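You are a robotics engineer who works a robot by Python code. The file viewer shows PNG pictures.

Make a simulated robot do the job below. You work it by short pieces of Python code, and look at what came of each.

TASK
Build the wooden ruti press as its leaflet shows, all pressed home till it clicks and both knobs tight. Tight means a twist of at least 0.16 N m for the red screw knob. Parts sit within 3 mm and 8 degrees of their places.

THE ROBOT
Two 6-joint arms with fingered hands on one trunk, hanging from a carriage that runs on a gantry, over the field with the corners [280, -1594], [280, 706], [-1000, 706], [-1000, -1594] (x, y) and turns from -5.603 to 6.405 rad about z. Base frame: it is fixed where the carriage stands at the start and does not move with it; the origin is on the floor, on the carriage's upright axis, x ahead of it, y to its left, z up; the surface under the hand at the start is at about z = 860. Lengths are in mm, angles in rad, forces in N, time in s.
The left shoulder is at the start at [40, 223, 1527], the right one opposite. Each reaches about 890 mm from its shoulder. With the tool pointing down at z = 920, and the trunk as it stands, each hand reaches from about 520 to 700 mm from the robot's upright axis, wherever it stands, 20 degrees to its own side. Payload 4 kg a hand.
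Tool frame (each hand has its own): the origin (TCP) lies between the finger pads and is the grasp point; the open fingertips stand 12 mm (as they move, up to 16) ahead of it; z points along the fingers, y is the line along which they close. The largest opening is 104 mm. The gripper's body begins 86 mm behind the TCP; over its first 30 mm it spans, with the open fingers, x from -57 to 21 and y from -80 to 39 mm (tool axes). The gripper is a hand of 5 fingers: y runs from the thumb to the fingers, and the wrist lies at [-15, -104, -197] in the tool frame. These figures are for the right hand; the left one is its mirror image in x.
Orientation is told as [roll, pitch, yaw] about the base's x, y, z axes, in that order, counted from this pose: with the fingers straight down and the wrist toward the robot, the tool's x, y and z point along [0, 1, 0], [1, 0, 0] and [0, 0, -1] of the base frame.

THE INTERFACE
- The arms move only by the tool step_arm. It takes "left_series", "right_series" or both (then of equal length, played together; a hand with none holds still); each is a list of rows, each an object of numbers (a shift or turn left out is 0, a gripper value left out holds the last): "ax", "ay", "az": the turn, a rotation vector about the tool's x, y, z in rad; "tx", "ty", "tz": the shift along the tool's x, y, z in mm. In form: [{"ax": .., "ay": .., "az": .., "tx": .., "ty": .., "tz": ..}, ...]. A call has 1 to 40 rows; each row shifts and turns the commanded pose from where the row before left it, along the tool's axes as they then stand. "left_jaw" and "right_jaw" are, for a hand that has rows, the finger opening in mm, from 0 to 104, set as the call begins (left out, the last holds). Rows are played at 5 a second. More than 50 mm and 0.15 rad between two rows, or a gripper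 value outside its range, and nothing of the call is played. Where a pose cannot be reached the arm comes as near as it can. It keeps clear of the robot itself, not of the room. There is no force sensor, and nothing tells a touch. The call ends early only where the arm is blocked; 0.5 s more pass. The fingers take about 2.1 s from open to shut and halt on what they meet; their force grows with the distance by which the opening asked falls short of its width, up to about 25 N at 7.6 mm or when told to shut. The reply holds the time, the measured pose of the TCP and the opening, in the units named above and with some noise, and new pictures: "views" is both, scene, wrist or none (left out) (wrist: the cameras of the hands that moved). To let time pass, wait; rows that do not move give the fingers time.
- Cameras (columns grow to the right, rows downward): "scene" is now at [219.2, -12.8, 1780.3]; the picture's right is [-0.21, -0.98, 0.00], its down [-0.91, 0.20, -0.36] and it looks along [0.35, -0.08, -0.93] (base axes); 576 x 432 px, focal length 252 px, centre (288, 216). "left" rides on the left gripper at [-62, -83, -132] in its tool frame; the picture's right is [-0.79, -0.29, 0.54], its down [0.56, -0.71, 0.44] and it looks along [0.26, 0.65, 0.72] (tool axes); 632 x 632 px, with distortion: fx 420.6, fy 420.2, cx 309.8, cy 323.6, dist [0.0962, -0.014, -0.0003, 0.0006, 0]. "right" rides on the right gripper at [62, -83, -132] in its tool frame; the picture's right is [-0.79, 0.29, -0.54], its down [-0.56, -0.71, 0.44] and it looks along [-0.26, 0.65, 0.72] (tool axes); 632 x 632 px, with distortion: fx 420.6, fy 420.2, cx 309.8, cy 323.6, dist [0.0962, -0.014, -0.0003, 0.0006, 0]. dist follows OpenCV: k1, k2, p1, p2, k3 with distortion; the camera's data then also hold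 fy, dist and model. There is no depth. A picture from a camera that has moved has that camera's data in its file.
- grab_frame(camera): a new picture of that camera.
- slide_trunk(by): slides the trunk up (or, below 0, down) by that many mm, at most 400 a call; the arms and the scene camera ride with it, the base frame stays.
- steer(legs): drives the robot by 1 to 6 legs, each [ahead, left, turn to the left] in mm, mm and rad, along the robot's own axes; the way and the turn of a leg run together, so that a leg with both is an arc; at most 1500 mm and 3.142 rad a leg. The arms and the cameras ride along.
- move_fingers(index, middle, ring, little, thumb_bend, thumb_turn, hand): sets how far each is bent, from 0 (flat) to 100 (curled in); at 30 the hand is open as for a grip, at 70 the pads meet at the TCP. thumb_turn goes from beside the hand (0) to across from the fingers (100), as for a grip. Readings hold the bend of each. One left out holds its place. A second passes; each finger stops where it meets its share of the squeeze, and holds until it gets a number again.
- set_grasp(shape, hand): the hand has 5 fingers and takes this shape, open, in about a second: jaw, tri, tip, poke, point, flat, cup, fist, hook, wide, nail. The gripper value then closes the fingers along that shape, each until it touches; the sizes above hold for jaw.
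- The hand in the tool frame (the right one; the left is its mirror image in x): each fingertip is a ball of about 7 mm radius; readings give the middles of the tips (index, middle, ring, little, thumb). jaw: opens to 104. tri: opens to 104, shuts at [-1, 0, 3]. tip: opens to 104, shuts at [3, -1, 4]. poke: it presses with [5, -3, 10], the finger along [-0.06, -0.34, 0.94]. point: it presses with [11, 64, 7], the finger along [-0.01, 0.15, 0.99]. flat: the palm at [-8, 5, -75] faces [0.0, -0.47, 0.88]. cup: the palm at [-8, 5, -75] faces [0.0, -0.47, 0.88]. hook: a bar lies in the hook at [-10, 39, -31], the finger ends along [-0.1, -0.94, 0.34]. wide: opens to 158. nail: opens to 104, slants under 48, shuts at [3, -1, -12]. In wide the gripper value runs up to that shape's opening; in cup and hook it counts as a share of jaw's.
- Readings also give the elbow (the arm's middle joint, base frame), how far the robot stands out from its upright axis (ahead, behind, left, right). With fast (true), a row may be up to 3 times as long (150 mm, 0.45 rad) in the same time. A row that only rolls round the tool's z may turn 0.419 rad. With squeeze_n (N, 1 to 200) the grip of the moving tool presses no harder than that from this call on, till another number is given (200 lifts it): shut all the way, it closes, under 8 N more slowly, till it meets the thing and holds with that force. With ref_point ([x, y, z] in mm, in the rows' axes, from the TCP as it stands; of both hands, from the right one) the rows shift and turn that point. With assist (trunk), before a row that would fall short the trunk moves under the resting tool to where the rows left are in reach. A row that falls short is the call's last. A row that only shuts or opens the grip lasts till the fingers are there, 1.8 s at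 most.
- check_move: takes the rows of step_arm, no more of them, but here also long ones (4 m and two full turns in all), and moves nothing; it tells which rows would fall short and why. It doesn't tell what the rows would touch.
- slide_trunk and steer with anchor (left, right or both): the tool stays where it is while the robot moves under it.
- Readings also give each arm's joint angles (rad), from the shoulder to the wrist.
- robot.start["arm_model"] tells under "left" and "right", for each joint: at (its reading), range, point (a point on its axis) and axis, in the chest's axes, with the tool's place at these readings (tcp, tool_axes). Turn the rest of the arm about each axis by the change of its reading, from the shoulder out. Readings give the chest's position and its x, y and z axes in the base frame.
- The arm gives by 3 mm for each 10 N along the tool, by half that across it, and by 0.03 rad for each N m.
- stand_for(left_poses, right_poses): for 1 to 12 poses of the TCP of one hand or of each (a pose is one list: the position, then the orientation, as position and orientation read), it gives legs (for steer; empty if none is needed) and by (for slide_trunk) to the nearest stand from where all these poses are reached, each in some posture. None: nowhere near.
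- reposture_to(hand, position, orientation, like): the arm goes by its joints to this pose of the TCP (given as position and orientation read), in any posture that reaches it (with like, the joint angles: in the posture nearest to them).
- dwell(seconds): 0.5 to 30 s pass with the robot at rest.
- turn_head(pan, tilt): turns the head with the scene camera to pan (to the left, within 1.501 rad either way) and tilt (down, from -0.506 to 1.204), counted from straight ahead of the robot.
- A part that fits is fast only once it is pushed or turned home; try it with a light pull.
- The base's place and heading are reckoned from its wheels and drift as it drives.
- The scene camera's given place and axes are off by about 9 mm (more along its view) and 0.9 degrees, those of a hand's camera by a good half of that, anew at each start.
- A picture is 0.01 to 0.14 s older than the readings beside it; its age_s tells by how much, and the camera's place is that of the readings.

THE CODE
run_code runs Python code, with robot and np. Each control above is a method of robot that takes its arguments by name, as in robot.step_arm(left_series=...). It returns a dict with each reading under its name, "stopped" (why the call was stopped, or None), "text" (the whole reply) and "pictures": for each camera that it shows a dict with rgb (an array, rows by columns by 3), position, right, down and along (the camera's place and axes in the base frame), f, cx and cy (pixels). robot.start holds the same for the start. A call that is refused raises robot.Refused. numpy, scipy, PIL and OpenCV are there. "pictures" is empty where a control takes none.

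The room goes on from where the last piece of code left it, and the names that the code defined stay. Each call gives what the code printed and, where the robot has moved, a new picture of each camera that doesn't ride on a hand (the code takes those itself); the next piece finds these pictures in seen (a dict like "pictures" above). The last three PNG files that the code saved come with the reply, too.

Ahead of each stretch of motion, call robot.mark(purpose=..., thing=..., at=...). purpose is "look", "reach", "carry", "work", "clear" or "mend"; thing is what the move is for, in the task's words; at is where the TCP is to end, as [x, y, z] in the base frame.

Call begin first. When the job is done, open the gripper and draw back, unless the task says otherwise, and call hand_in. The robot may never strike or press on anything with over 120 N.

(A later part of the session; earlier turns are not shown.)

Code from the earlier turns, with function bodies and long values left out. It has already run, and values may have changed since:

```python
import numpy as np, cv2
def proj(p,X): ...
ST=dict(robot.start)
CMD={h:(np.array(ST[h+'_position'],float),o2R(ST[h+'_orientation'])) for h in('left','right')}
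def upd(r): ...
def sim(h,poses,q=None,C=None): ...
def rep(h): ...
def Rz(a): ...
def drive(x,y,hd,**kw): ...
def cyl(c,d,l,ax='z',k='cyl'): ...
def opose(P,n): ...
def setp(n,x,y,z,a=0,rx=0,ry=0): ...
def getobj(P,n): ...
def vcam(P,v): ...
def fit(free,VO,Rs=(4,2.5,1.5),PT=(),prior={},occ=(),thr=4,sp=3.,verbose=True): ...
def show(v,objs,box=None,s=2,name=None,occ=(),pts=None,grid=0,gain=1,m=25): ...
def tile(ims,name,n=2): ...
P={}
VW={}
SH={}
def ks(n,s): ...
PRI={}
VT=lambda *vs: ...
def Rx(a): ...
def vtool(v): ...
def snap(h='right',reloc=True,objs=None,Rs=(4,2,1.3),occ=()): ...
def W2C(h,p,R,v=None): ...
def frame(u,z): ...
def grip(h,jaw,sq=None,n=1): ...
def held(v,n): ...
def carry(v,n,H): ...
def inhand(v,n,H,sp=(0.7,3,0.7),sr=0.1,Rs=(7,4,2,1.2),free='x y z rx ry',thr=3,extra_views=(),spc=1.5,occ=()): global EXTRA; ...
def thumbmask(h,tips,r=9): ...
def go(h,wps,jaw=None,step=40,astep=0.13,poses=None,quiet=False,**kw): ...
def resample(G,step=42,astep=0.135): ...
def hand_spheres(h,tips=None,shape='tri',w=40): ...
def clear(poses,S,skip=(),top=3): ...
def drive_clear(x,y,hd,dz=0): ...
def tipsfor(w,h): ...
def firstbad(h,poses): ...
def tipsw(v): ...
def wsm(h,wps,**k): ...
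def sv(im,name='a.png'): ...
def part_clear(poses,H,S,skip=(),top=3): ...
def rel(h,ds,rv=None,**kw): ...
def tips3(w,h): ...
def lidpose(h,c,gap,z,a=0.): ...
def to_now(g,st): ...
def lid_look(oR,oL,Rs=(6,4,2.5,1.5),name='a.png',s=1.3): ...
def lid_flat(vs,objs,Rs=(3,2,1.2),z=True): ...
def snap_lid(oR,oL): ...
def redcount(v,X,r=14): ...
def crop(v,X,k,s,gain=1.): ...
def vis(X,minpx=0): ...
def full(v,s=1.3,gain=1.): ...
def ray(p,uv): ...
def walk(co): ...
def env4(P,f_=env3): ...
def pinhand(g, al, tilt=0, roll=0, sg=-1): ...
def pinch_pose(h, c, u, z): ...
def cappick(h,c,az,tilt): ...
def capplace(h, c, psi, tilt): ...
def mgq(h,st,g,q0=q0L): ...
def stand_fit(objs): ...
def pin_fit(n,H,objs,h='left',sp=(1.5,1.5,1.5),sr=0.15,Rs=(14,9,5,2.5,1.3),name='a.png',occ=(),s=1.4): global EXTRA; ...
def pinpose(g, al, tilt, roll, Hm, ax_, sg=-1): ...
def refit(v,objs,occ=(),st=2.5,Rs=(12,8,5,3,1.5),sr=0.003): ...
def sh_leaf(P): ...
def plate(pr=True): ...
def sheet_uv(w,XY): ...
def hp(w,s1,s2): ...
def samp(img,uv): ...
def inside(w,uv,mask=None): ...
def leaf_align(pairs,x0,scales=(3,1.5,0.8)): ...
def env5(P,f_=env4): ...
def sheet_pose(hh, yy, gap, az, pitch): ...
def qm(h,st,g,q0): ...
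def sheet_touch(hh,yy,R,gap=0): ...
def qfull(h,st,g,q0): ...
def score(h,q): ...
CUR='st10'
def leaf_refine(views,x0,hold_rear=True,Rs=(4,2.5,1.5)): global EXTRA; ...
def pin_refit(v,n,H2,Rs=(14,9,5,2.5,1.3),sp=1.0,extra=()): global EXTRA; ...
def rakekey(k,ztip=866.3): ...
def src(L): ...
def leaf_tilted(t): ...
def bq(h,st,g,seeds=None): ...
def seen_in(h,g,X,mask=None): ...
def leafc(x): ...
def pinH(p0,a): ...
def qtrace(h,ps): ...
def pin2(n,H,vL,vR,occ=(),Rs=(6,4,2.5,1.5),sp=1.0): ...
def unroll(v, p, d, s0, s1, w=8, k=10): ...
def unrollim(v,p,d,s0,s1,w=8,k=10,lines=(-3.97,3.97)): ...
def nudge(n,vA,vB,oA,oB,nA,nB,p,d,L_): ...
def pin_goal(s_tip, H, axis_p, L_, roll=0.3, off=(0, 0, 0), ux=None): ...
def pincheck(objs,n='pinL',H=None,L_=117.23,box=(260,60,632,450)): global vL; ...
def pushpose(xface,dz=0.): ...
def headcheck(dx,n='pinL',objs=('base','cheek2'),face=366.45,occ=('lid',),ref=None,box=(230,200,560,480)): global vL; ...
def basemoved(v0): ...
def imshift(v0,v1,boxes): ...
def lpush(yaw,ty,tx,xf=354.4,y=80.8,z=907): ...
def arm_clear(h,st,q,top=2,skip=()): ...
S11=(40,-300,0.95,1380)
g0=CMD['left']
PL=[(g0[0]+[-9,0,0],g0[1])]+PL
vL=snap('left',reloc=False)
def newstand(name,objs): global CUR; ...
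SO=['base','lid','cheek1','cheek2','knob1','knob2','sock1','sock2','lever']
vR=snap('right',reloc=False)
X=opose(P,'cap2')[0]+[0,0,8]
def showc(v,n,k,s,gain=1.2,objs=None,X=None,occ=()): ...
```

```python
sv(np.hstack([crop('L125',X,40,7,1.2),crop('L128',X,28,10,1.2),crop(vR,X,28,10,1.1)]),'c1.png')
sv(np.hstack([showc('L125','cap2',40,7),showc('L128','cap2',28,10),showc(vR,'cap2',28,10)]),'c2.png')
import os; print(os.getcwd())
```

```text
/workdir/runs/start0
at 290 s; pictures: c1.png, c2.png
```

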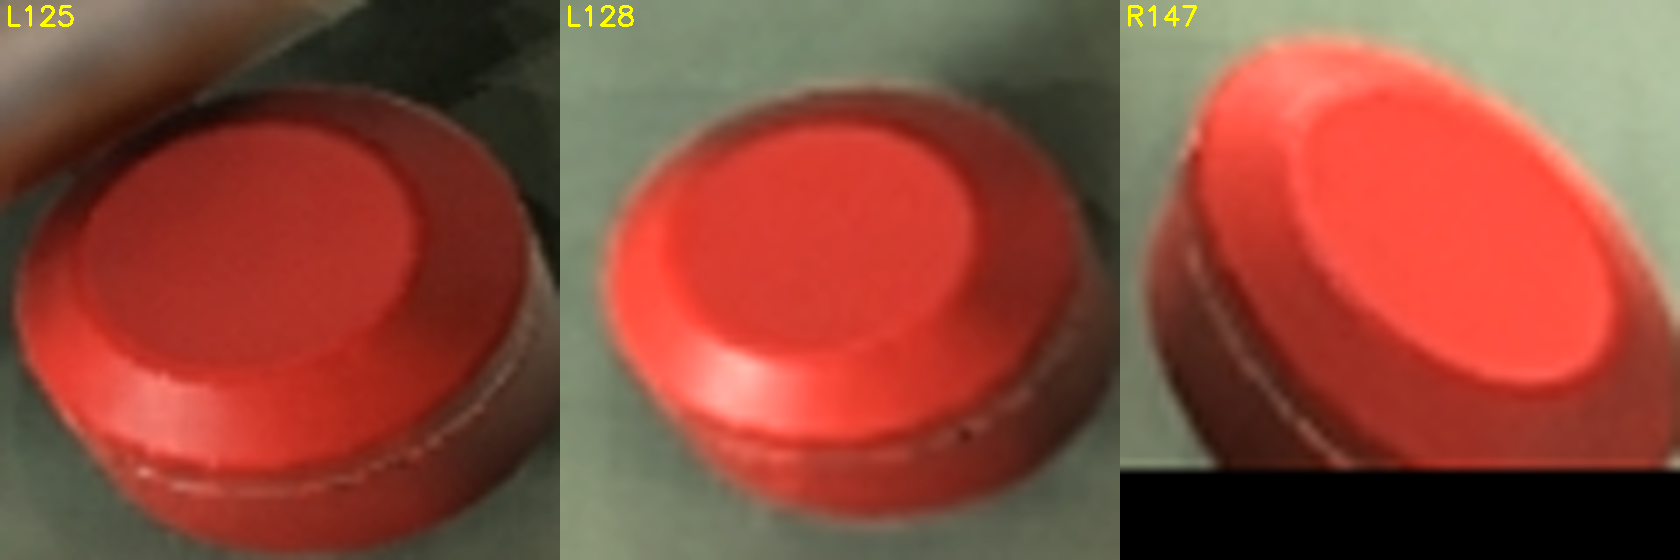

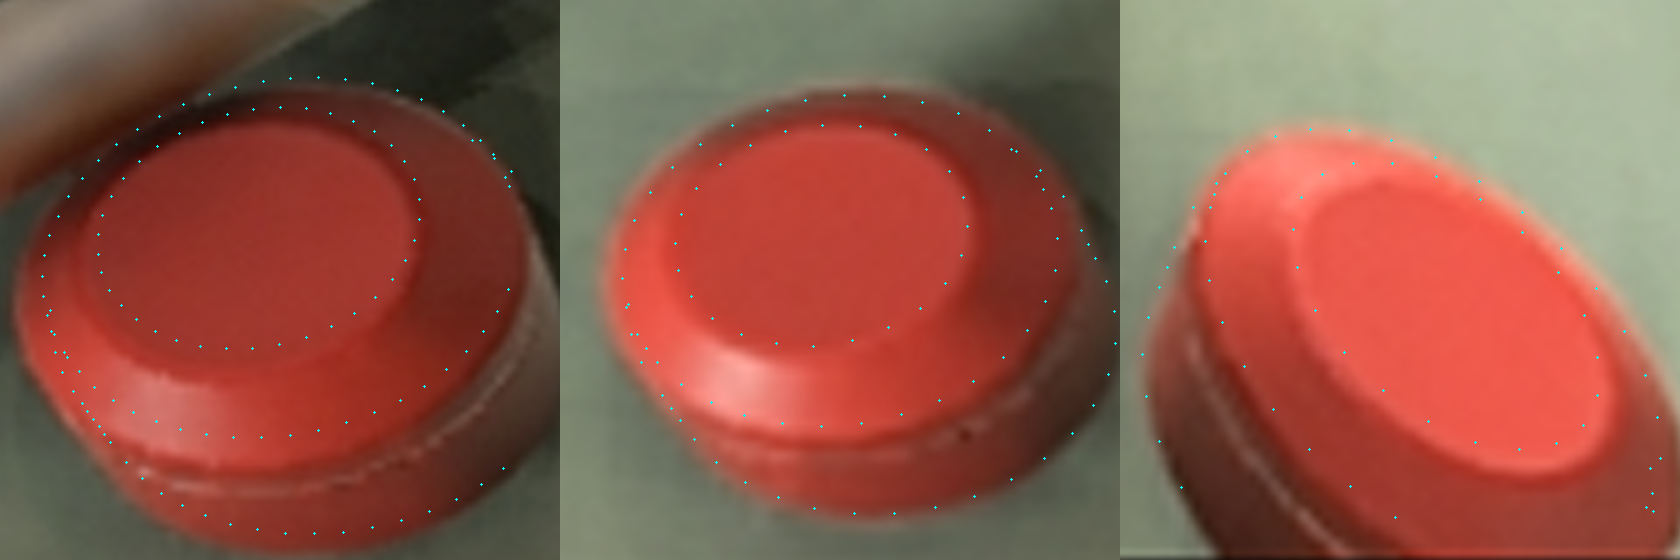

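```python
SH['cap']=lambda P:[cyl((0,0,P['ah1']/2),P['ad'],P['ah1'],k='cyl'),cyl((0,0,P['ah']-0.1),P['ad2'],0.2,k='ring')]
P['ah1']=10.5; P['ad']=17.9; P['ah']=14.2; P['ad2']=11.3; P['cap2.z']=859.6
for v_ in('L125',):
    for i_ in range(3): PRI[v_+'.t%d'%i_]=(P[v_+'.t%d'%i_],1.0)
fit(ks('cap2','x y')+['ah1','ad','ah','ad2']+VT('L125'),{w:['cap2'] for w in('L125','L128',vR)},Rs=(4,2.5,1.5),sp=1.0,prior=PRI)
sv(np.hstack([showc('L125','cap2',44,6.4),showc('L128','cap2',28,10),showc(vR,'cap2',28,10)][1:]),'c2.png'); sv(showc('L125','cap2',48,10),'c1.png')
```

```text
edges {'L128': (234, 0.26), 'L125': (226, 0.31), 'R147': (151, 0.49)} pts 
cap2.x=553.10(0.05)  cap2.y=-68.32(0.04)  ah1=10.62(0.13)  ad=17.98(0.06)  ah=14.02(0.13)  ad2=11.62(0.06)  L125.t0=1.60(0.21)  L125.t1=-2.31(0.05)  L125.t2=-2.27(0.48)
at 290 s; pictures: c2.png, c1.png
```

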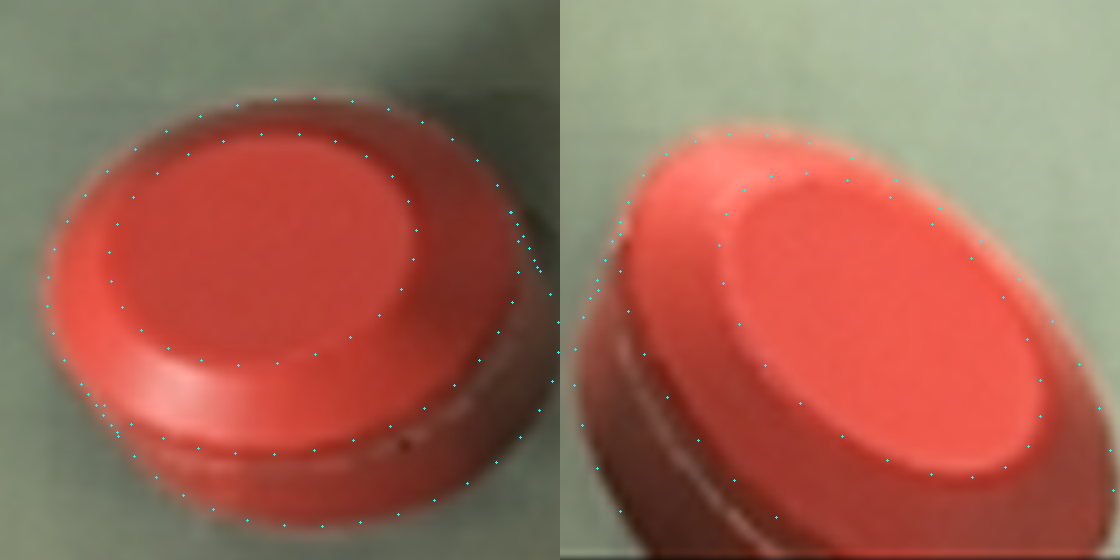

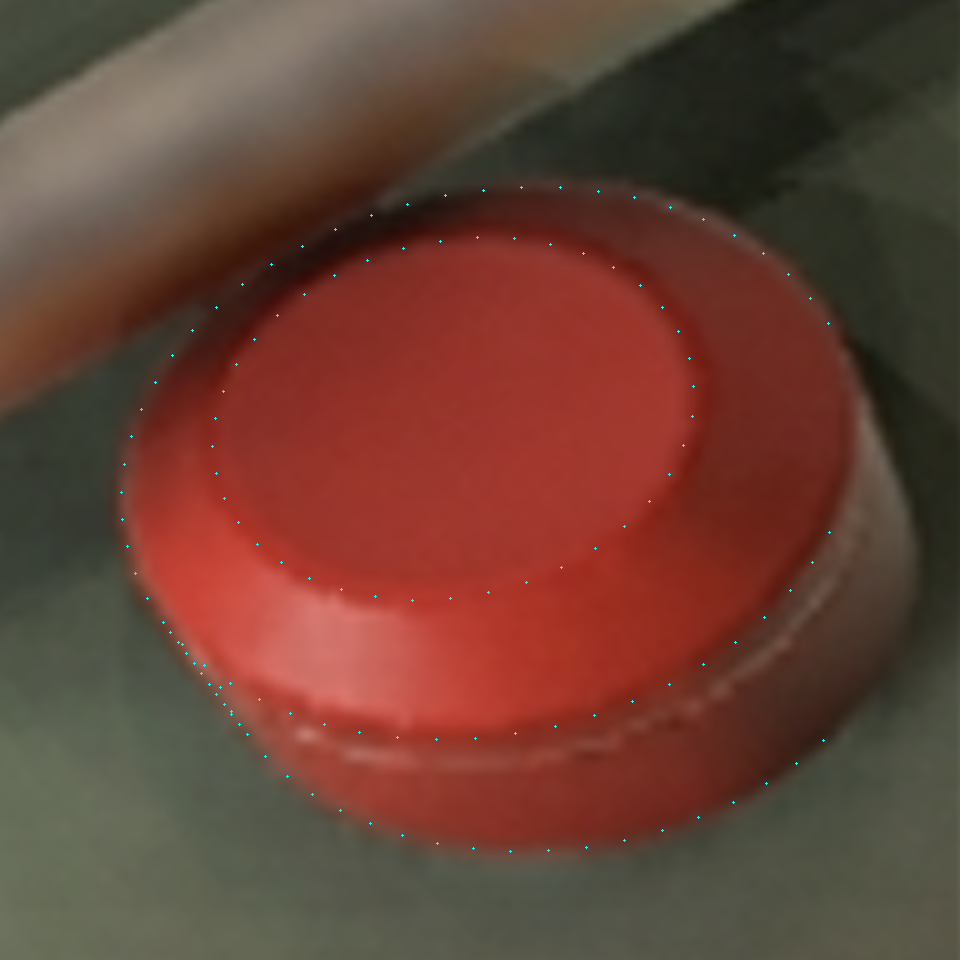

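```python
cc=opose(P,'cap2')[0]+[0,0,10.2]; stn=(*ST['robot x, y, heading'],1380)
So=hand_spheres('right',tipsfor(28,'right')); res=[]
for az in np.arange(1.7,2.65,0.1):
    row=[]
    for tilt in(0.1,0,-0.1,-0.2,-0.3,-0.4):
        g=cappick('right',cc,az,tilt); c_=[k for k in clear([g,(g[0]+[0,0,20],g[1])],So,skip=['cap2'],top=4) if not(k[1]=='env0' and k[2]>=10)]
        row.append('%5.1f %-5s%-2d'%(c_[0][0],c_[0][1],c_[0][2]))
    print(round(az,1),' '.join(row))
```

```text
1.7  -7.2 leaf 3    0.2 leaf 3    7.8 leaf 3   15.6 leaf 3   11.6 lid  4    4.8 lid  4 
1.8  -5.7 leaf 3    1.6 leaf 3    9.2 leaf 3   16.9 leaf 3   14.0 lid  0    8.1 lid  0 
1.9  -3.7 leaf 3    3.5 leaf 3   11.0 leaf 3   16.9 base 0   11.4 lid  0    5.6 lid  0 
2.0  -1.2 leaf 3    5.9 leaf 3   12.0 leaf 3   14.0 lid  0    9.0 lid  0    3.5 lid  0 
2.1   1.1 leaf 3    6.8 leaf 3   12.6 leaf 3   11.3 base 0    6.6 lid  0    1.7 lid  0 
2.2   2.5 leaf 3    8.0 leaf 3   10.7 base 0    8.9 base 0    4.4 lid  0   -0.1 lid  0 
2.3   4.3 leaf 3    9.6 leaf 3    8.3 base 0    6.6 base 0    2.6 lid  0   -1.6 lid  0 
2.4  -1.0 leaf 6    7.5 base 0    6.1 base 0    4.5 lid  0    1.1 lid  0   -2.7 lid  0 
2.5  -7.0 leaf 6    4.1 leaf 6    4.2 base 0    2.6 lid  0   -0.3 lid  0   -3.4 lid  0 
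2.6 -12.2 leaf 6   -2.4 leaf 6    2.4 base 0    1.0 lid  0   -1.4 lid  0   -3.8 lid  0
at 290 s; pictures: none, as the robot has not moved
```

```python
AZ,TL=1.9,-0.22
gh=cappick('right',cc+[0,0,24],AZ,TL); g1=cappick('right',cc+[-22,-4,90],AZ,TL+0.1)
PR=wsm('right',[g1,gh]); PR=PR[:-1]+[(PR[-2][0]*0.25+PR[-1][0]*0.75,PR[-1][1]),PR[-1]]
dense=resample([CMD['right']]+PR,5,0.03); n_=len(dense)
print(len(PR),sim('right',PR),clear(dense[:n_//2],hand_spheres('right',ST['right_fingertips']),top=2),clear(dense[n_//2:],hand_spheres('right',tipsfor(50,'right')),top=2))
robot.mark(purpose='reach',thing='red cap',at=[float(v) for v in cappick('right',cc,AZ,TL)[0]])
r=go('right',None,poses=PR,jaw=28)
vR=snap('right',reloc=False); refit(vR,['base','lid','cheek1','cap2'],st=1.5,Rs=(6,4,2.5,1.3))
print(tipsw(vR).round(2),tipsw(vR).mean(0).round(2),cc)
sv(show(vR,['base','lid','cheek1','pinL','cap2'],s=1.9,gain=1.2),'a.png')
```

```text
9 {'margin': np.float64(0.44), 'err': np.float64(0.0), 'jump': np.float64(0.17), 'q': array([-0.03,  0.27,  0.  ,  1.89,  0.6 , -1.13, -0.74])} [(38.1, 'lid', 14, 20), (65.1, 'leaf', 6, 0)] [(20.5, 'lid', 0, 17), (22.3, 'base', 10, 20)]
right pos [554.  -68.3 897.8] ori [-0.201 -0.104  1.691] d [-0.5  0.8 -1.5] da [0.001 0.002 0.002] w 25.7 t 292.8 chest [37.5, -294.9, 1380.3]
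R148 tool [554.01 -69.17 896.91] true-cmd [-0.46 -0.08 -2.34] [-0.0001  0.0006 -0.0005] tips [[7.3, 19.7, 3.7], [-9.4, -4.0, -47.8], [0.2, -22.1, 3.3]]
edges {'R148': (540, 0.32)} pts 
R148.t0=1.77(0.12)  R148.t1=0.92(0.06)  R148.t2=2.30(0.10)  R148.r0=-0.0012(0.0005)  R148.r1=0.0038(0.0007)  R148.r2=0.0007(0.0004)
R148 tool [555.3  -68.33 898.82] true-cmd [ 0.83  0.77 -0.44] [-0.0012  0.0044  0.0003] tips [[7.3, 19.7, 3.7], [-9.4, -4.0, -47.8], [0.2, -22.1, 3.3]]
[[546.54 -49.11 895.8 ]
 [558.31 -89.77 893.3 ]] [552.43 -69.44 894.55] [553.1016605  -68.32363982 869.8       ]
at 293 s; pictures: scene, a.png
```

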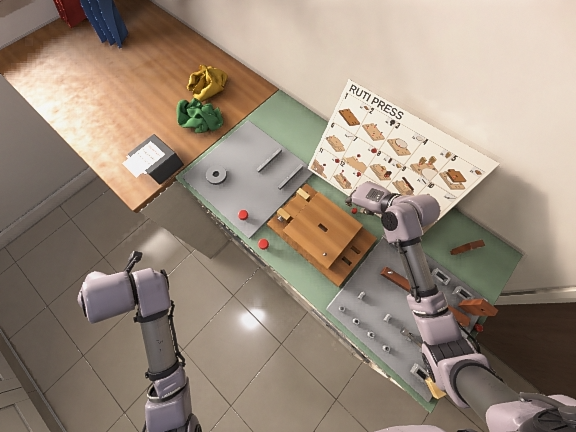

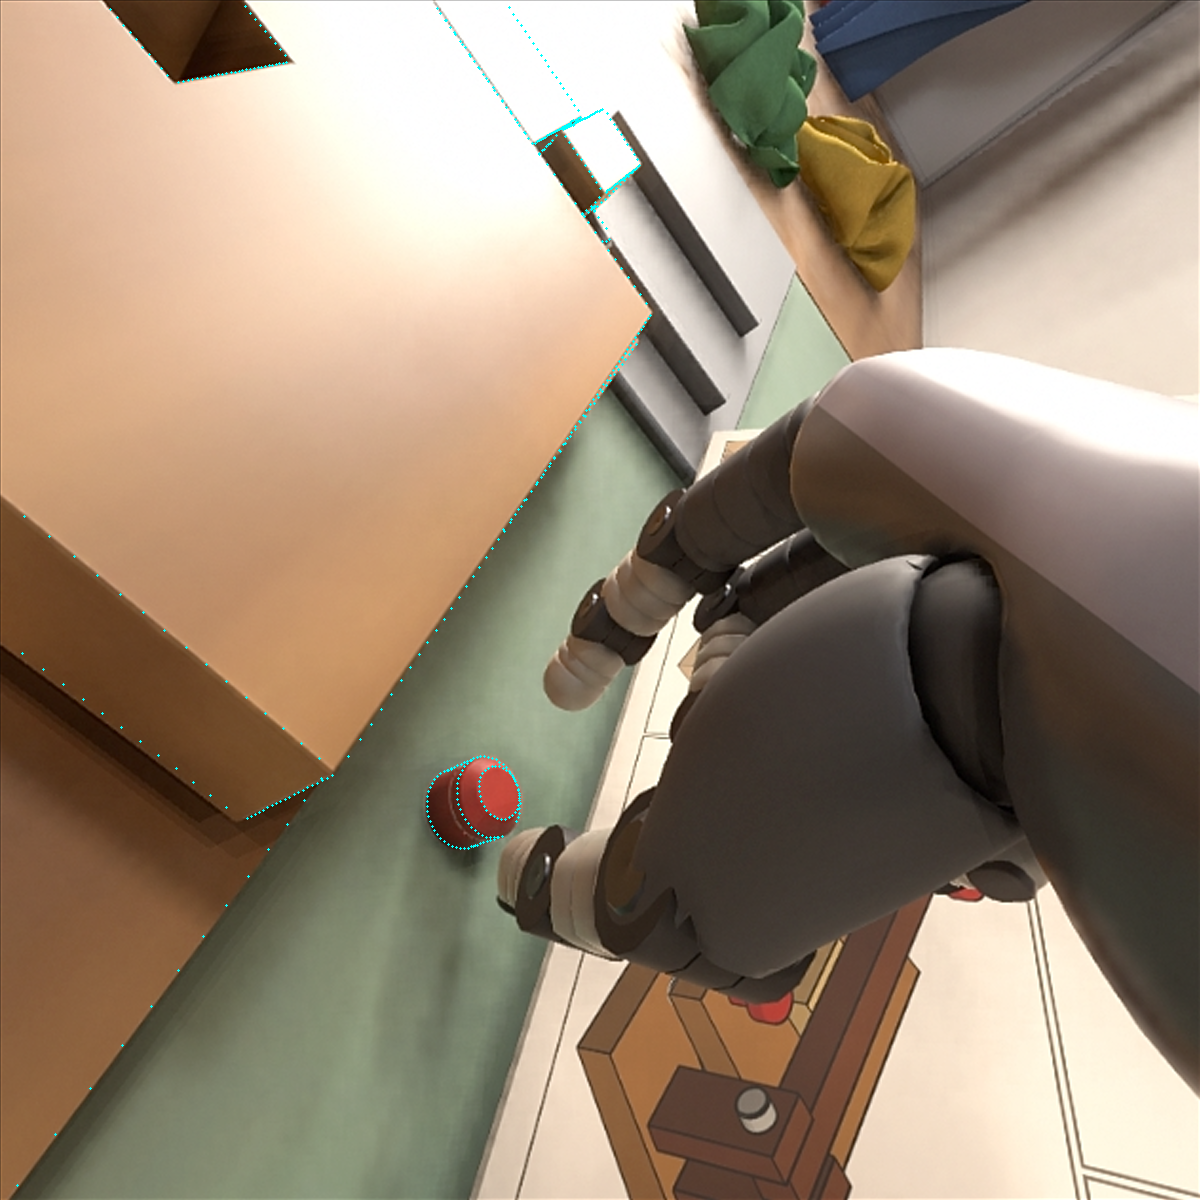

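```python
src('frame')
for v_ in VW:
    if v_[0]=='R' and 'tips' in VW[v_]:
        t=VW[v_]['tips']
        if t[1][2]<-30 and t[0][1]-t[4][1]<36: print(v_,t[0],t[4])
pt,Rt=vtool(vR); T=tipsfor(16,'right'); print(T[[0,4]],(pt+T[[0,4]]@Rt.T).round(2)); print(cappick('right',cc,AZ,TL)[1].round(3),Rt.round(3))
```

```text
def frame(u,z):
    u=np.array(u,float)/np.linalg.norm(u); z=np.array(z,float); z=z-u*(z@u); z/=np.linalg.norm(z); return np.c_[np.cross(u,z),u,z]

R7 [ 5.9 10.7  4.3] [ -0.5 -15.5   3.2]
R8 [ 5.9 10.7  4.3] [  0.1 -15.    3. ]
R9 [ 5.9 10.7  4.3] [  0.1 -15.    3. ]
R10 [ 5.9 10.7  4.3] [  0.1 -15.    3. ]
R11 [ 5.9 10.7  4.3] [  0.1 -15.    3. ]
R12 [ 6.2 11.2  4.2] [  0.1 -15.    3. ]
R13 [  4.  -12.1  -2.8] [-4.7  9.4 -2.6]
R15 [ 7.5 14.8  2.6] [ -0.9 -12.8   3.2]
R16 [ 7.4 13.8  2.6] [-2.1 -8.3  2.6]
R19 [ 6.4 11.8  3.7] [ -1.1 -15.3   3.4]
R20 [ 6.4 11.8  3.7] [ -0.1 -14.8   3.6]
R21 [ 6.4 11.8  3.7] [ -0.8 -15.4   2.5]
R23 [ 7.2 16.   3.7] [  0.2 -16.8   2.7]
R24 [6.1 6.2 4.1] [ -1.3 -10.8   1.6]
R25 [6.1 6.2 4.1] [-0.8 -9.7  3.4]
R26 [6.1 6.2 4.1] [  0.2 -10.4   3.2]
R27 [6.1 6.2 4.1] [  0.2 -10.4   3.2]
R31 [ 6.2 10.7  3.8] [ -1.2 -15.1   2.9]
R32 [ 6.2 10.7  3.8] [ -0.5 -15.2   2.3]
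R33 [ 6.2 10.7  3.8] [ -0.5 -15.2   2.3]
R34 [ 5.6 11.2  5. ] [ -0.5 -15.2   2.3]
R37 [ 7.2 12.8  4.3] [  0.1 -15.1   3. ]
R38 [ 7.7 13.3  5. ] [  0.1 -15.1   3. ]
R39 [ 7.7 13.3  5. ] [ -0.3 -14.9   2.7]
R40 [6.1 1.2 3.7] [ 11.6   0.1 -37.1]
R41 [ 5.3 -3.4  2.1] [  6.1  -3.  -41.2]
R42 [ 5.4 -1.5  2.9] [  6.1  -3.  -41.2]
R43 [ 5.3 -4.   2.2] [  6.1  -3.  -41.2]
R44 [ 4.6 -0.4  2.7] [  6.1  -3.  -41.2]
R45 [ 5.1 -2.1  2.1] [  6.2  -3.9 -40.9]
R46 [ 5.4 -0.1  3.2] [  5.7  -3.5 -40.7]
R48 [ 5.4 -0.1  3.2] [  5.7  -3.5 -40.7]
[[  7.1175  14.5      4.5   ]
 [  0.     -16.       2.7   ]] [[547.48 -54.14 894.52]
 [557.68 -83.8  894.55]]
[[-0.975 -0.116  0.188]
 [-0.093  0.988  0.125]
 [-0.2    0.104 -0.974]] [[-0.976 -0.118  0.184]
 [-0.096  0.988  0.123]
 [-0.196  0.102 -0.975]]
at 293 s; pictures: none, as the robot has not moved
```

```python
TCc=np.array([3.1,-2.0,3.65])
def capgrip(c,az,tilt,slope=0.03):
    u=np.array([np.cos(az),np.sin(az),-slope]); x=np.array([-np.sin(az),np.cos(az),0]); z=x*np.sin(tilt)+np.array([0,0,-1.])*np.cos(tilt)
    R=frame(u,z)@frame([6.2,26,1.3],[0,0,1]).T; return np.array(c,float)-R@TCc,R
cc=opose(P,'cap2')[0]+[0,0,10.5]
PR=[W2C('right',*capgrip(cc+[0,0,z],AZ,TL)) for z in(13,4,0)]
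r=go('right',None,poses=PR)
grip('right',0,8)
vR=snap('right',reloc=False); refit(vR,['base','lid','cheek1'],st=2,Rs=(6,4,2.5,1.3))
print(tipsw(vR).round(2)); m0=VW[vR]['mask']; VW[vR]['mask']=thumbmask('right',VW[vR]['tips'])
fit(ks('cap2','x y'),{vR:['cap2']},Rs=(6,4,2,1.3),sp=1.0)
sv(np.hstack([showc(vR,'cap2',60,6.5,1.4),showc(vR,'cap2',60,6.5,1.4,objs=['knob1'])]),'a.png'); VW[vR]['mask']=m0
```

```text
right pos [553.  -65.  874.2] ori [-0.213 -0.07   1.684] d [-1.3  2.1 -0.7] da [0.001 0.002 0.002] w 27.3 t 293.7 chest [37.5, -294.7, 1380.4]
grip None 15.5 [[6.0, 11.2, 3.8], [-10.3, -4.6, -48.8], [-1.5, -14.6, 1.9]] t 294.8
R149 tool [552.76 -66.99 875.68] true-cmd [-1.58  0.15  0.8 ] [ 0.0017 -0.0003 -0.0008] tips [[6.0, 11.2, 3.8], [-10.3, -4.6, -48.8], [-1.5, -14.6, 1.9]]
edges {'R149': (284, 0.26)} pts 
R149.t0=1.96(0.21)  R149.t1=1.13(0.08)  R149.t2=-1.98(0.24)  R149.r0=0.0035(0.0010)  R149.r1=0.0003(0.0019)  R149.r2=0.0027(0.0006)
R149 tool [554.42 -65.28 874.02] true-cmd [ 0.08  1.86 -0.86] [ 0.0052 -0.      0.0019] tips [[6.0, 11.2, 3.8], [-10.3, -4.6, -48.8], [-1.5, -14.6, 1.9]]
[[548.1  -54.38 869.86]
 [557.9  -79.42 871.42]]
edges {'R149': (194, 0.32)} pts 
cap2.x=554.73(0.05)  cap2.y=-65.22(0.06)
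at 295 s; pictures: scene, a.png
```

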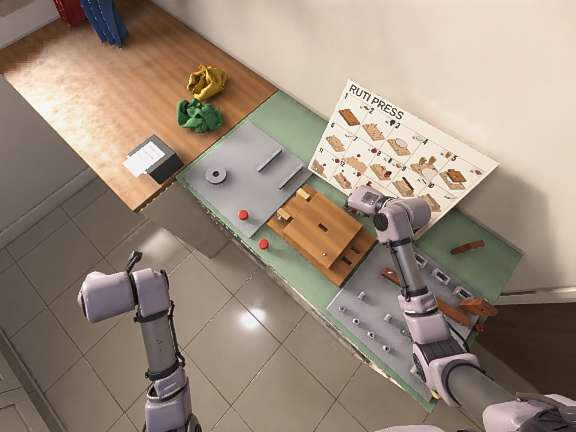

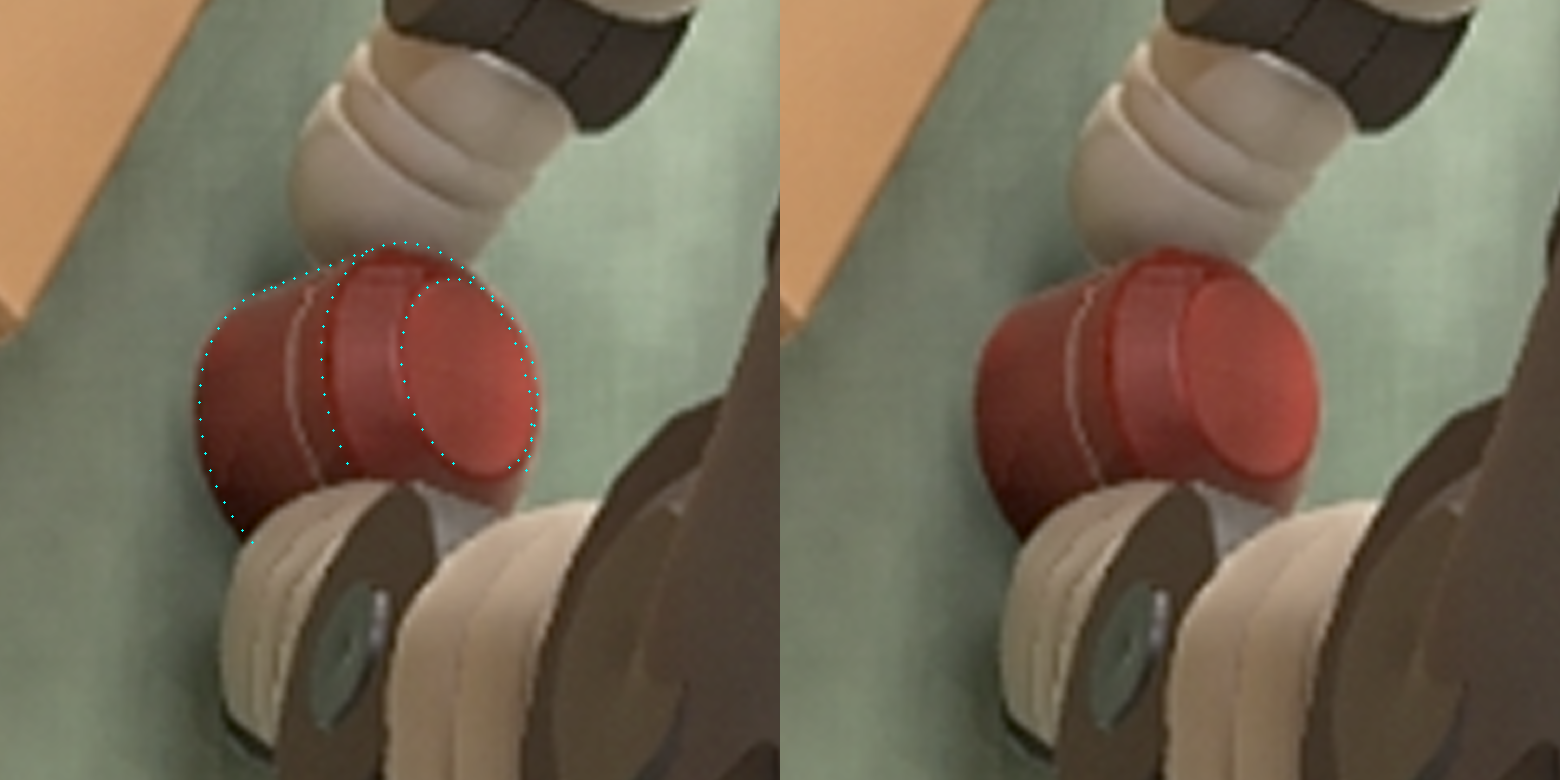

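```python
Hc=held(vR,'cap2'); print(Hc[0].round(2),Hc[1][:,2].round(3))
AZ2=2.42; spot=np.array([468,-58,919.3])
pt,Rt=vtool(vR); Rs_=Rz(AZ2-AZ)@Rt
gset=(spot-Rs_@Hc[0],Rs_)
w=[(pt+[1,0,62],Rz(0.1)@Rt),(gset[0]+[25,-3,16],Rz(-0.12)@Rs_),(gset[0]+[0,0,4],Rs_)]
PR=[W2C('right',pt+[0,0,6],Rt)]; c0=CMD['right']; CMD['right']=PR[0]; PR+=wsm('right',w,step=30); CMD['right']=c0
Sc=np.array([(9*np.cos(a),9*np.sin(a),0,0,20) for a in np.arange(0,6.28,0.5)]); Sr=hand_spheres('right',ST['right_fingertips'])
dense=resample([CMD['right']]+PR,4,0.03); print(len(PR),sim('right',PR),clear(dense[3:],Sr,skip=['cap2'],top=3),part_clear(dense[3:-3],Hc,Sc,skip=['cap2'],top=2))
robot.mark(purpose='carry',thing='red cap (onto the lid, to regrip it from the side)',at=[float(v) for v in gset[0]])
r=go('right',None,poses=PR)
def capcheck(n,H,objs,target=None,free='x y z rx ry',sp=(1.,1.,1.),sr=0.08,occ=(),name='a.png',h='right'):
    v=snap(h,reloc=False); carry(v,n,H); refit(v,objs,occ=[n,*occ],st=2,Rs=(6,4,2.5,1.3))
    H2,im=inhand(v,n,H,sp=sp,sr=sr,free=free,Rs=(5,3,2,1.2),spc=1.0)
    p,R=opose(P,n); print('cap',p.round(2),'axis',R[:,2].round(3),'in hand',H2[0].round(2),H2[1][:,2].round(3))
    m0=VW[v]['mask']; VW[v]['mask']=thumbmask(h,VW[v]['tips']); a=showc(v,n,55,7,1.3); VW[v]['mask']=m0
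    sv(np.hstack([a,cv2.resize(show(v,objs,s=1.3,occ=[n,*occ]),(770,770))]),name); return v,H2
vR,Hc=capcheck('cap2',Hc,['base','lid','cheek2','cheek1'])
```

```text
[ 2.76 -1.04 14.12] [-0.213  0.073 -0.974]
6 {'margin': np.float64(0.37), 'err': np.float64(0.0), 'jump': np.float64(0.12), 'q': array([-0.  ,  0.19,  0.  ,  2.05,  0.77, -1.53, -1.09])} [(7.9, 'lid', 10, 32), (19.4, 'env0', 10, 0), (22.2, 'base', 10, 0)] [(8.2, 'lid', 20, 29), (16.4, 'env0', 20, 0)]
right pos [468.4 -58.  938.2] ori [-0.215 -0.073  2.204] d [ 0.7  2.1 -0.4] da [ 0.005 -0.     0.002] w 13.2 t 296.5 chest [37.7, -294.8, 1380.3]
R150 tool [467.42 -57.36 937.03] true-cmd [-0.26  2.71 -1.55] [ 0.0069 -0.0005 -0.0026] tips [[6.0, 11.2, 3.8], [-10.3, -1.8, -58.2], [-1.1, -15.2, 2.8]]
edges {'R150': (524, 0.27)} pts 
R150.t0=1.47(0.21)  R150.t1=-0.45(0.08)  R150.t2=1.03(0.12)  R150.r0=0.0012(0.0006)  R150.r1=-0.0002(0.0010)  R150.r2=0.0045(0.0005)
R150 tool [468.36 -57.62 938.2 ] true-cmd [ 0.68  2.45 -0.38] [ 0.008  -0.0007  0.0019] tips [[6.0, 11.2, 3.8], [-10.3, -1.8, -58.2], [-1.1, -15.2, 2.8]]
edges {'R150': (205, 0.34)} pts 
cap2.x=469.04(0.08)  cap2.y=-58.16(0.52)  cap2.z=923.89(0.46)  cap2.rx=-0.0674(0.0091)  cap2.ry=-0.0438(0.0072)
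in hand [ 2.84 -1.92 13.92] axis [-0.218  0.155 -0.964] change [ 0.08 -0.88 -0.2 ] [ 4.6  0.4 -1. ]
cap [469.04 -58.16 923.89] axis [-0.044  0.067  0.997] in hand [ 2.84 -1.92 13.92] [-0.218  0.155 -0.964]
at 297 s; pictures: scene, a.png
```

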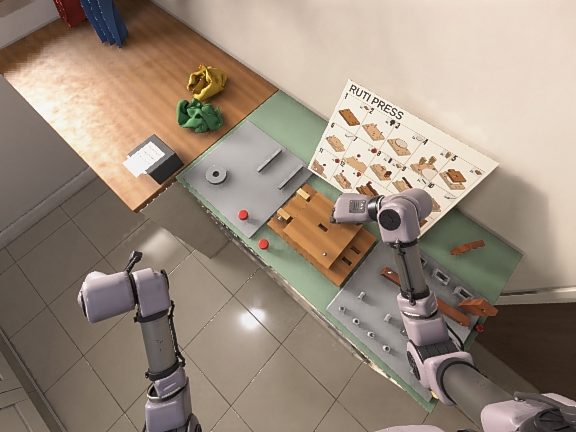

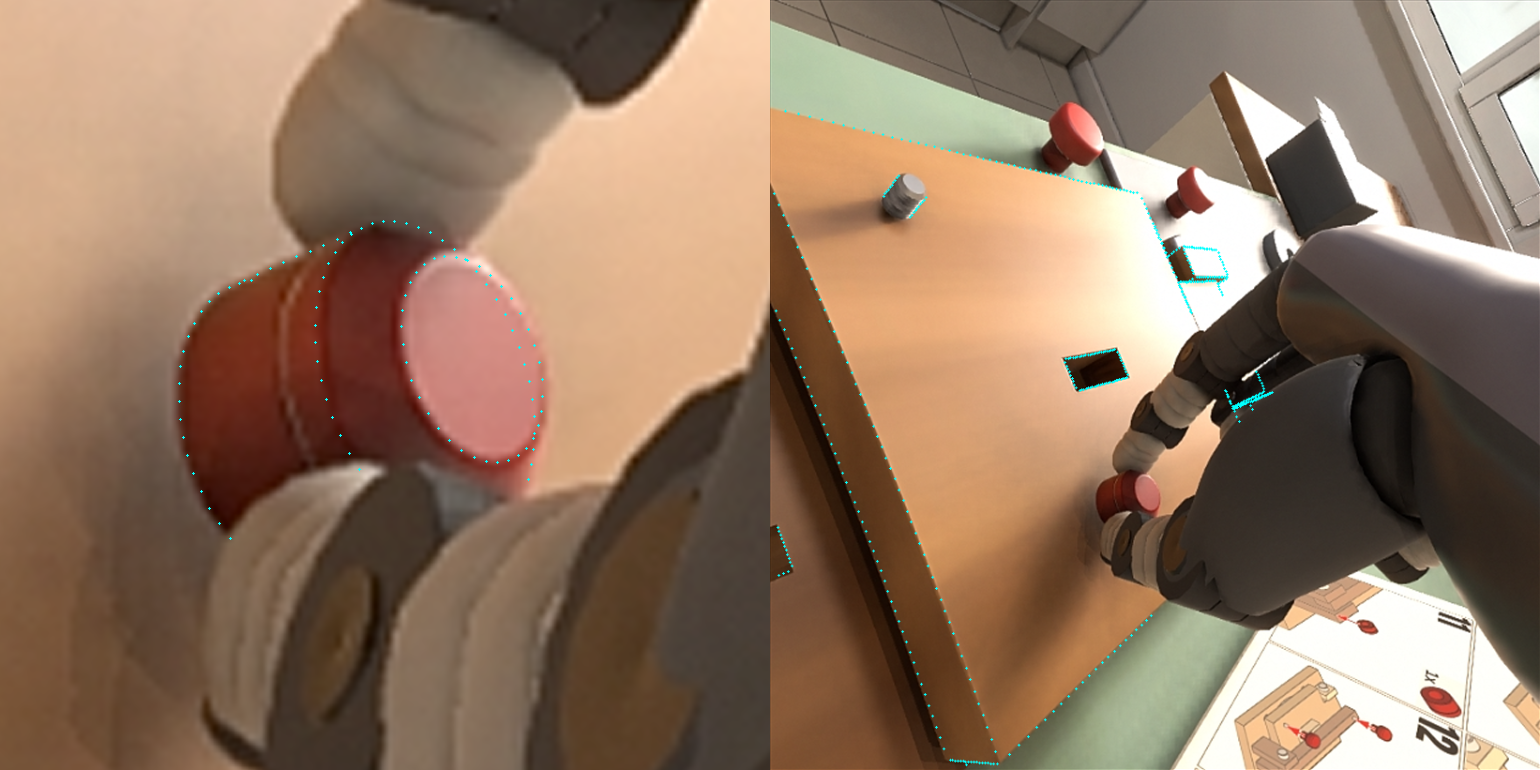

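```python
TL2=-1.08
r=rel('right',[(0,0,-2.5),(0,0,-4.2)])
grip('right',27)
vR=snap('right',reloc=False); refit(vR,['base','lid','cheek2'],occ=['cap2'],st=2,Rs=(6,4,2.5,1.3))
setp('cap2',P['cap2.x'],P['cap2.y'],919.3); m0=VW[vR]['mask']; VW[vR]['mask']=thumbmask('right',VW[vR]['tips'])
fit(ks('cap2','x y'),{vR:['cap2']},Rs=(6,4,2,1.3),sp=1.0); sv(showc(vR,'cap2',70,6,1.3),'a.png'); VW[vR]['mask']=m0
print(tipsw(vR).round(2))
cb=opose(P,'cap2')[0]
PW=[capgrip(cb+[0,0,z],AZ2,t,0.0) for t,z in zip(np.linspace(TL,TL2,8)[1:],[12,12.3,12,11.5,11,10.3,9.6])]
Sr=hand_spheres('right',ST['right_fingertips']); print(clear(PW,Sr,top=4)); PR=[W2C('right',*g) for g in PW]; print(sim('right',PR),firstbad('right',PR))
def capgoal(c,psi,tilt):
    p,R=capgrip((0,0,0),0,tilt,0.); M=Rx(psi)@np.c_[[0,1,0],[0,0,1],[1,0,0]]; return np.array(c)+M@p,M@R
for psi in(-0.3,-0.42,-0.55):
    g=[capgoal((x,81,907),psi,TL2) for x in(500,484.8)]; print(psi,clear(g,hand_spheres('right',[(6,11.2,3.8),(-10,-4,-48),(-25,-7,-55),(-42,-10,-61),(0,-15,3)]),skip=['pinL'],top=4),round(bq('right',stn,g[0])[0],2))
```

```text
right pos [467.5 -58.2 933.6] ori [-0.214 -0.073  2.202] d [-0.2  1.9 -0.8] da [0.004 0.001 0.   ] w 14.8 t 297.2 chest [37.5, -294.9, 1380.3]
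grip None 30.6 [[7.1, 19.7, 4.3], [-9.3, -3.6, -47.5], [0.7, -24.7, 2.1]] t 298.9
R151 tool [468.15 -57.43 935.06] true-cmd [0.47 2.64 0.69] [ 0.0036  0.002  -0.0026] tips [[7.1, 19.7, 4.3], [-9.3, -3.6, -47.5], [0.7, -24.7, 2.1]]
edges {'R151': (462, 0.29)} pts 
R151.t0=1.05(0.22)  R151.t1=-0.36(0.09)  R151.t2=-0.75(0.12)  R151.r0=0.0023(0.0007)  R151.r1=-0.0000(0.0011)  R151.r2=0.0033(0.0006)
R151 tool [468.79 -57.49 934.6 ] true-cmd [1.12 2.58 0.22] [0.0058 0.002  0.0007] tips [[7.1, 19.7, 4.3], [-9.3, -3.6, -47.5], [0.7, -24.7, 2.1]]
edges {'R151': (271, 0.32)} pts 
cap2.x=468.90(0.04)  cap2.y=-56.76(0.06)
[[452.08 -44.84 930.39]
 [483.05 -77.37 930.55]]
[(-0.8, 'lid', 14, 6), (5.8, 'cap2', 14, 6), (16.9, 'lever', 7, 6), (23.2, 'disc', 14, 6)]
{'margin': np.float64(0.36), 'err': np.float64(0.1), 'jump': np.float64(0.22), 'q': array([-0.4 ,  0.23,  0.  ,  2.1 ,  1.13, -0.6 , -2.02])} (None, '')
-0.3 [(2.5, 'cheek1', 14, 1), (4.5, 'lid', 14, 0), (8.8, 'base', 10, 0), (20.6, 'bump2', 14, 1)] 0.25
-0.42 [(2.5, 'cheek1', 14, 1), (6.9, 'lid', 14, 0), (7.3, 'base', 10, 0), (19.3, 'leaf', 3, 0)] 0.25
-0.55 [(2.5, 'cheek1', 14, 1), (5.7, 'base', 10, 0), (9.5, 'lid', 14, 0), (17.1, 'leaf', 3, 0)] 0.24
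at 299 s; pictures: scene, a.png
```

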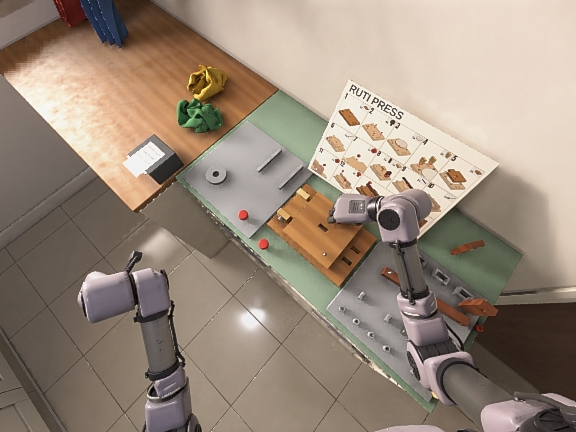

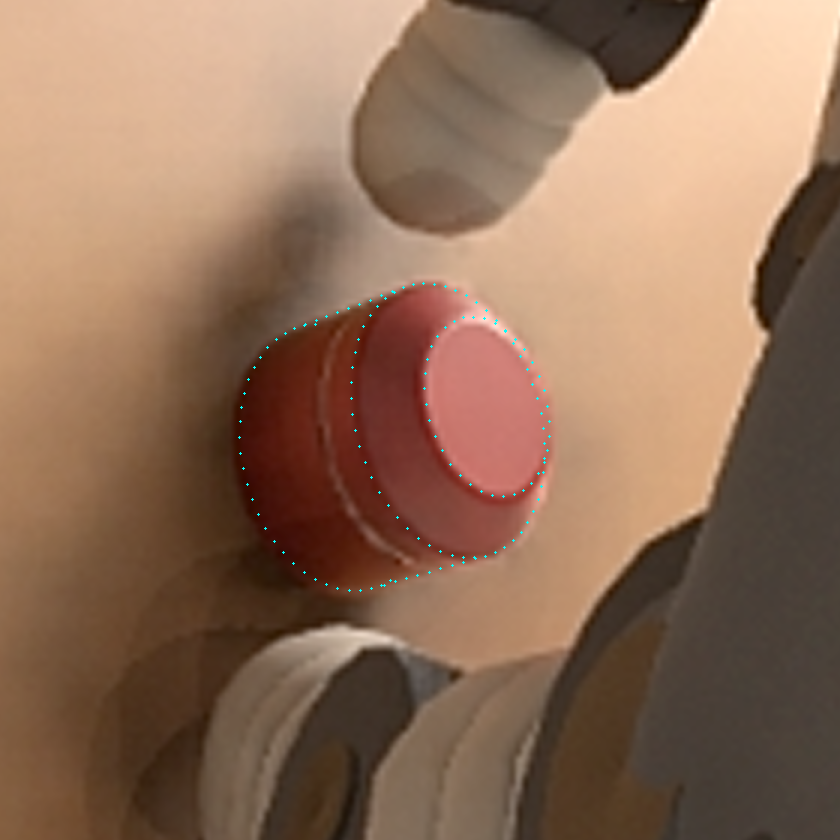

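```python
TCc=np.array([2.8,-1.9,3.4])
PW=[capgrip(cb+[0,0,z],AZ2,t,0.02) for t,z in zip(np.linspace(TL,TL2,8)[1:],[12,12.6,12.6,12.2,11.7,11.2,10.8])]
robot.mark(purpose='reach',thing='red cap (side grip)',at=[float(v) for v in PW[-1][0]])
r=go('right',None,poses=[W2C('right',*g) for g in PW])
vR=snap('right',reloc=False); refit(vR,['base','lid','cheek1'],occ=['cap2'],st=2,Rs=(8,5,2.5,1.3))
m0=VW[vR]['mask']; VW[vR]['mask']=thumbmask('right',VW[vR]['tips']); print(cb)
fit(ks('cap2','x y'),{vR:['cap2'],'R151':['cap2']},Rs=(6,4,2,1.3),sp=1.0); a=showc(vR,'cap2',70,6,1.3); VW[vR]['mask']=m0
sv(np.hstack([a,cv2.resize(show(vR,['base','lid','cheek1'],s=1.4,occ=['cap2']),(840,840))]))
pt,Rt=vtool(vR); print(tipsw(vR).round(2),'closed centre',(pt+Rt@TCc-opose(P,'cap2')[0]).round(2))
```

```text
right pos [464.8 -60.  934. ] ori [-1.063 -0.203  2.346] d [-1.1 -0.2 -0.3] da [-0.002  0.001 -0.003] w 26.3 t 300.8 chest [37.5, -294.8, 1380.3]
R152 tool [464.68 -58.68 933.96] true-cmd [-1.24  1.09 -0.31] [ 0.0008  0.0026 -0.0042] tips [[7.1, 19.7, 4.3], [-9.3, -3.6, -47.5], [-2.3, -22.6, 3.2]]
edges {'R152': (714, 0.3)} pts 
R152.t0=0.81(0.05)  R152.t1=-0.32(0.05)  R152.t2=-0.41(0.04)  R152.r0=-0.0013(0.0002)  R152.r1=-0.0031(0.0004)  R152.r2=-0.0052(0.0005)
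R152 tool [466.3  -59.23 933.49] true-cmd [ 0.38  0.55 -0.78] [-0.0005 -0.0006 -0.0094] tips [[7.1, 19.7, 4.3], [-9.3, -3.6, -47.5], [-2.3, -22.6, 3.2]]
[468.90384523 -56.76303656 919.3       ]
edges {'R151': (266, 0.48), 'R152': (210, 0.52)} pts 
cap2.x=469.01(0.03)  cap2.y=-57.11(0.06)
[[451.95 -43.94 929.33]
 [484.58 -72.47 929.4 ]] closed centre [-0.83 -1.73  9.8 ]
at 301 s; pictures: scene, a.png
```

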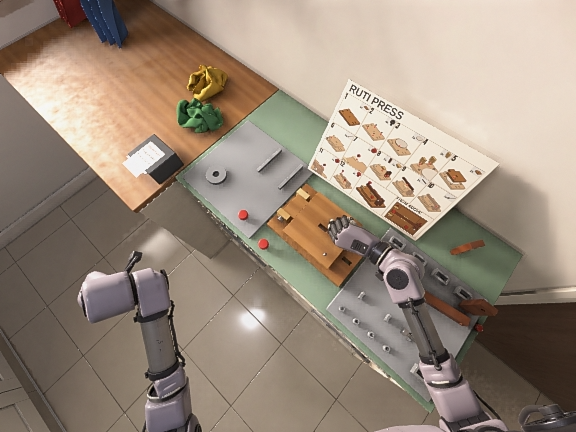

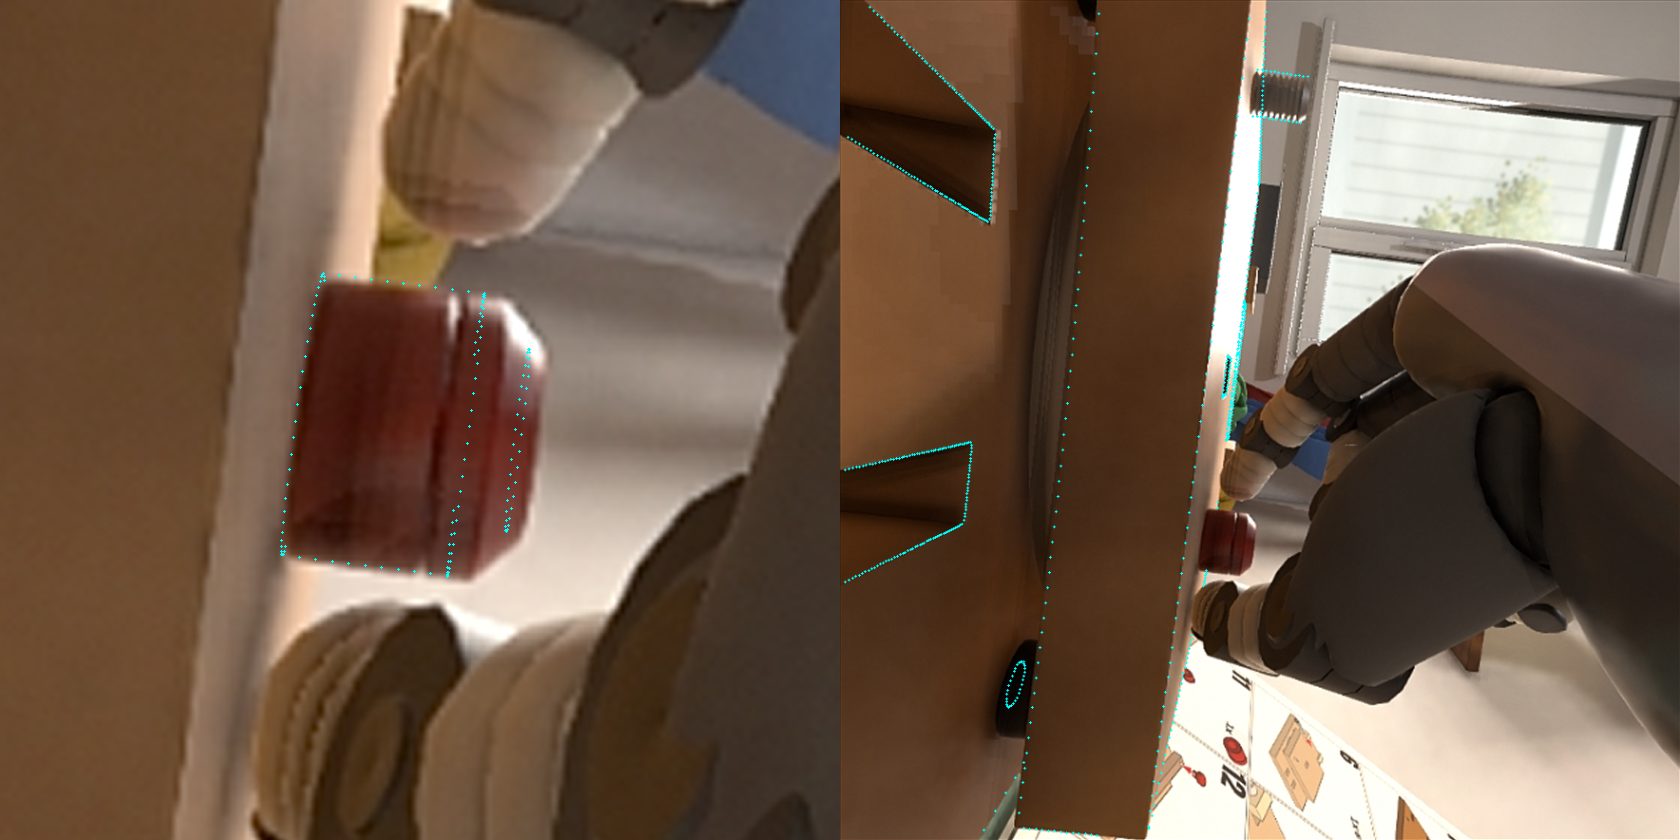

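```python
P['ah']=14.9; P['ah1']=11.6
r=rel('right',[(0.85,1.7,0.9)])
grip('right',0,12)
vR=snap('right',reloc=False); refit(vR,['base','lid','cheek1'],occ=['cap2'],st=2,Rs=(8,5,2.5,1.3))
m0=VW[vR]['mask']; VW[vR]['mask']=thumbmask('right',VW[vR]['tips']); cb=opose(P,'cap2')[0]
fit(ks('cap2','x y z rx ry'),{vR:['cap2']},Rs=(6,4,2,1.3),sp=1.0,prior={'cap2.x':(cb[0],0.5),'cap2.y':(cb[1],0.5),'cap2.rx':(0,0.05),'cap2.ry':(0,0.05)}); a=showc(vR,'cap2',60,8,1.5); VW[vR]['mask']=m0
sv(a); Hc=held(vR,'cap2'); print(tipsw(vR).round(2),Hc[0].round(2),Hc[1][:,2].round(3))
```

```text
right pos [467.1 -56.8 933.4] ori [-1.062 -0.204  2.348] d [ 0.3  1.3 -1.8] da [-0.002  0.003 -0.001] w 28.6 t 301.5 chest [37.6, -294.8, 1380.3]
grip None 14.2 [[6.5, 11.5, 4.4], [-10.1, -4.0, -49.9], [-1.2, -15.2, 2.6]] t 302.6
R153 tool [465.08 -57.59 934.98] true-cmd [-1.69  0.48 -0.2 ] [-0.0027  0.0051 -0.0028] tips [[6.5, 11.5, 4.4], [-10.1, -4.0, -49.9], [-1.2, -15.2, 2.6]]
edges {'R153': (731, 0.29)} pts 
R153.t0=1.30(0.05)  R153.t1=-0.18(0.05)  R153.t2=-0.69(0.04)  R153.r0=0.0007(0.0002)  R153.r1=-0.0027(0.0003)  R153.r2=-0.0038(0.0004)
R153 tool [466.97 -57.95 934.52] true-cmd [ 0.2   0.13 -0.66] [-0.002   0.0024 -0.0066] tips [[6.5, 11.5, 4.4], [-10.1, -4.0, -49.9], [-1.2, -15.2, 2.6]]
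edges {'R153': (226, 0.34)} pts 
cap2.x=468.71(0.13)  cap2.y=-56.63(0.42)  cap2.z=921.27(0.03)  cap2.rx=0.0211(0.0052)  cap2.ry=-0.0445(0.0062)
[[458.5  -48.27 929.18]
 [479.36 -66.6  931.23]] [10.23 -2.94  8.18] [-0.829  0.218 -0.516]
at 303 s; pictures: scene, a.png
```

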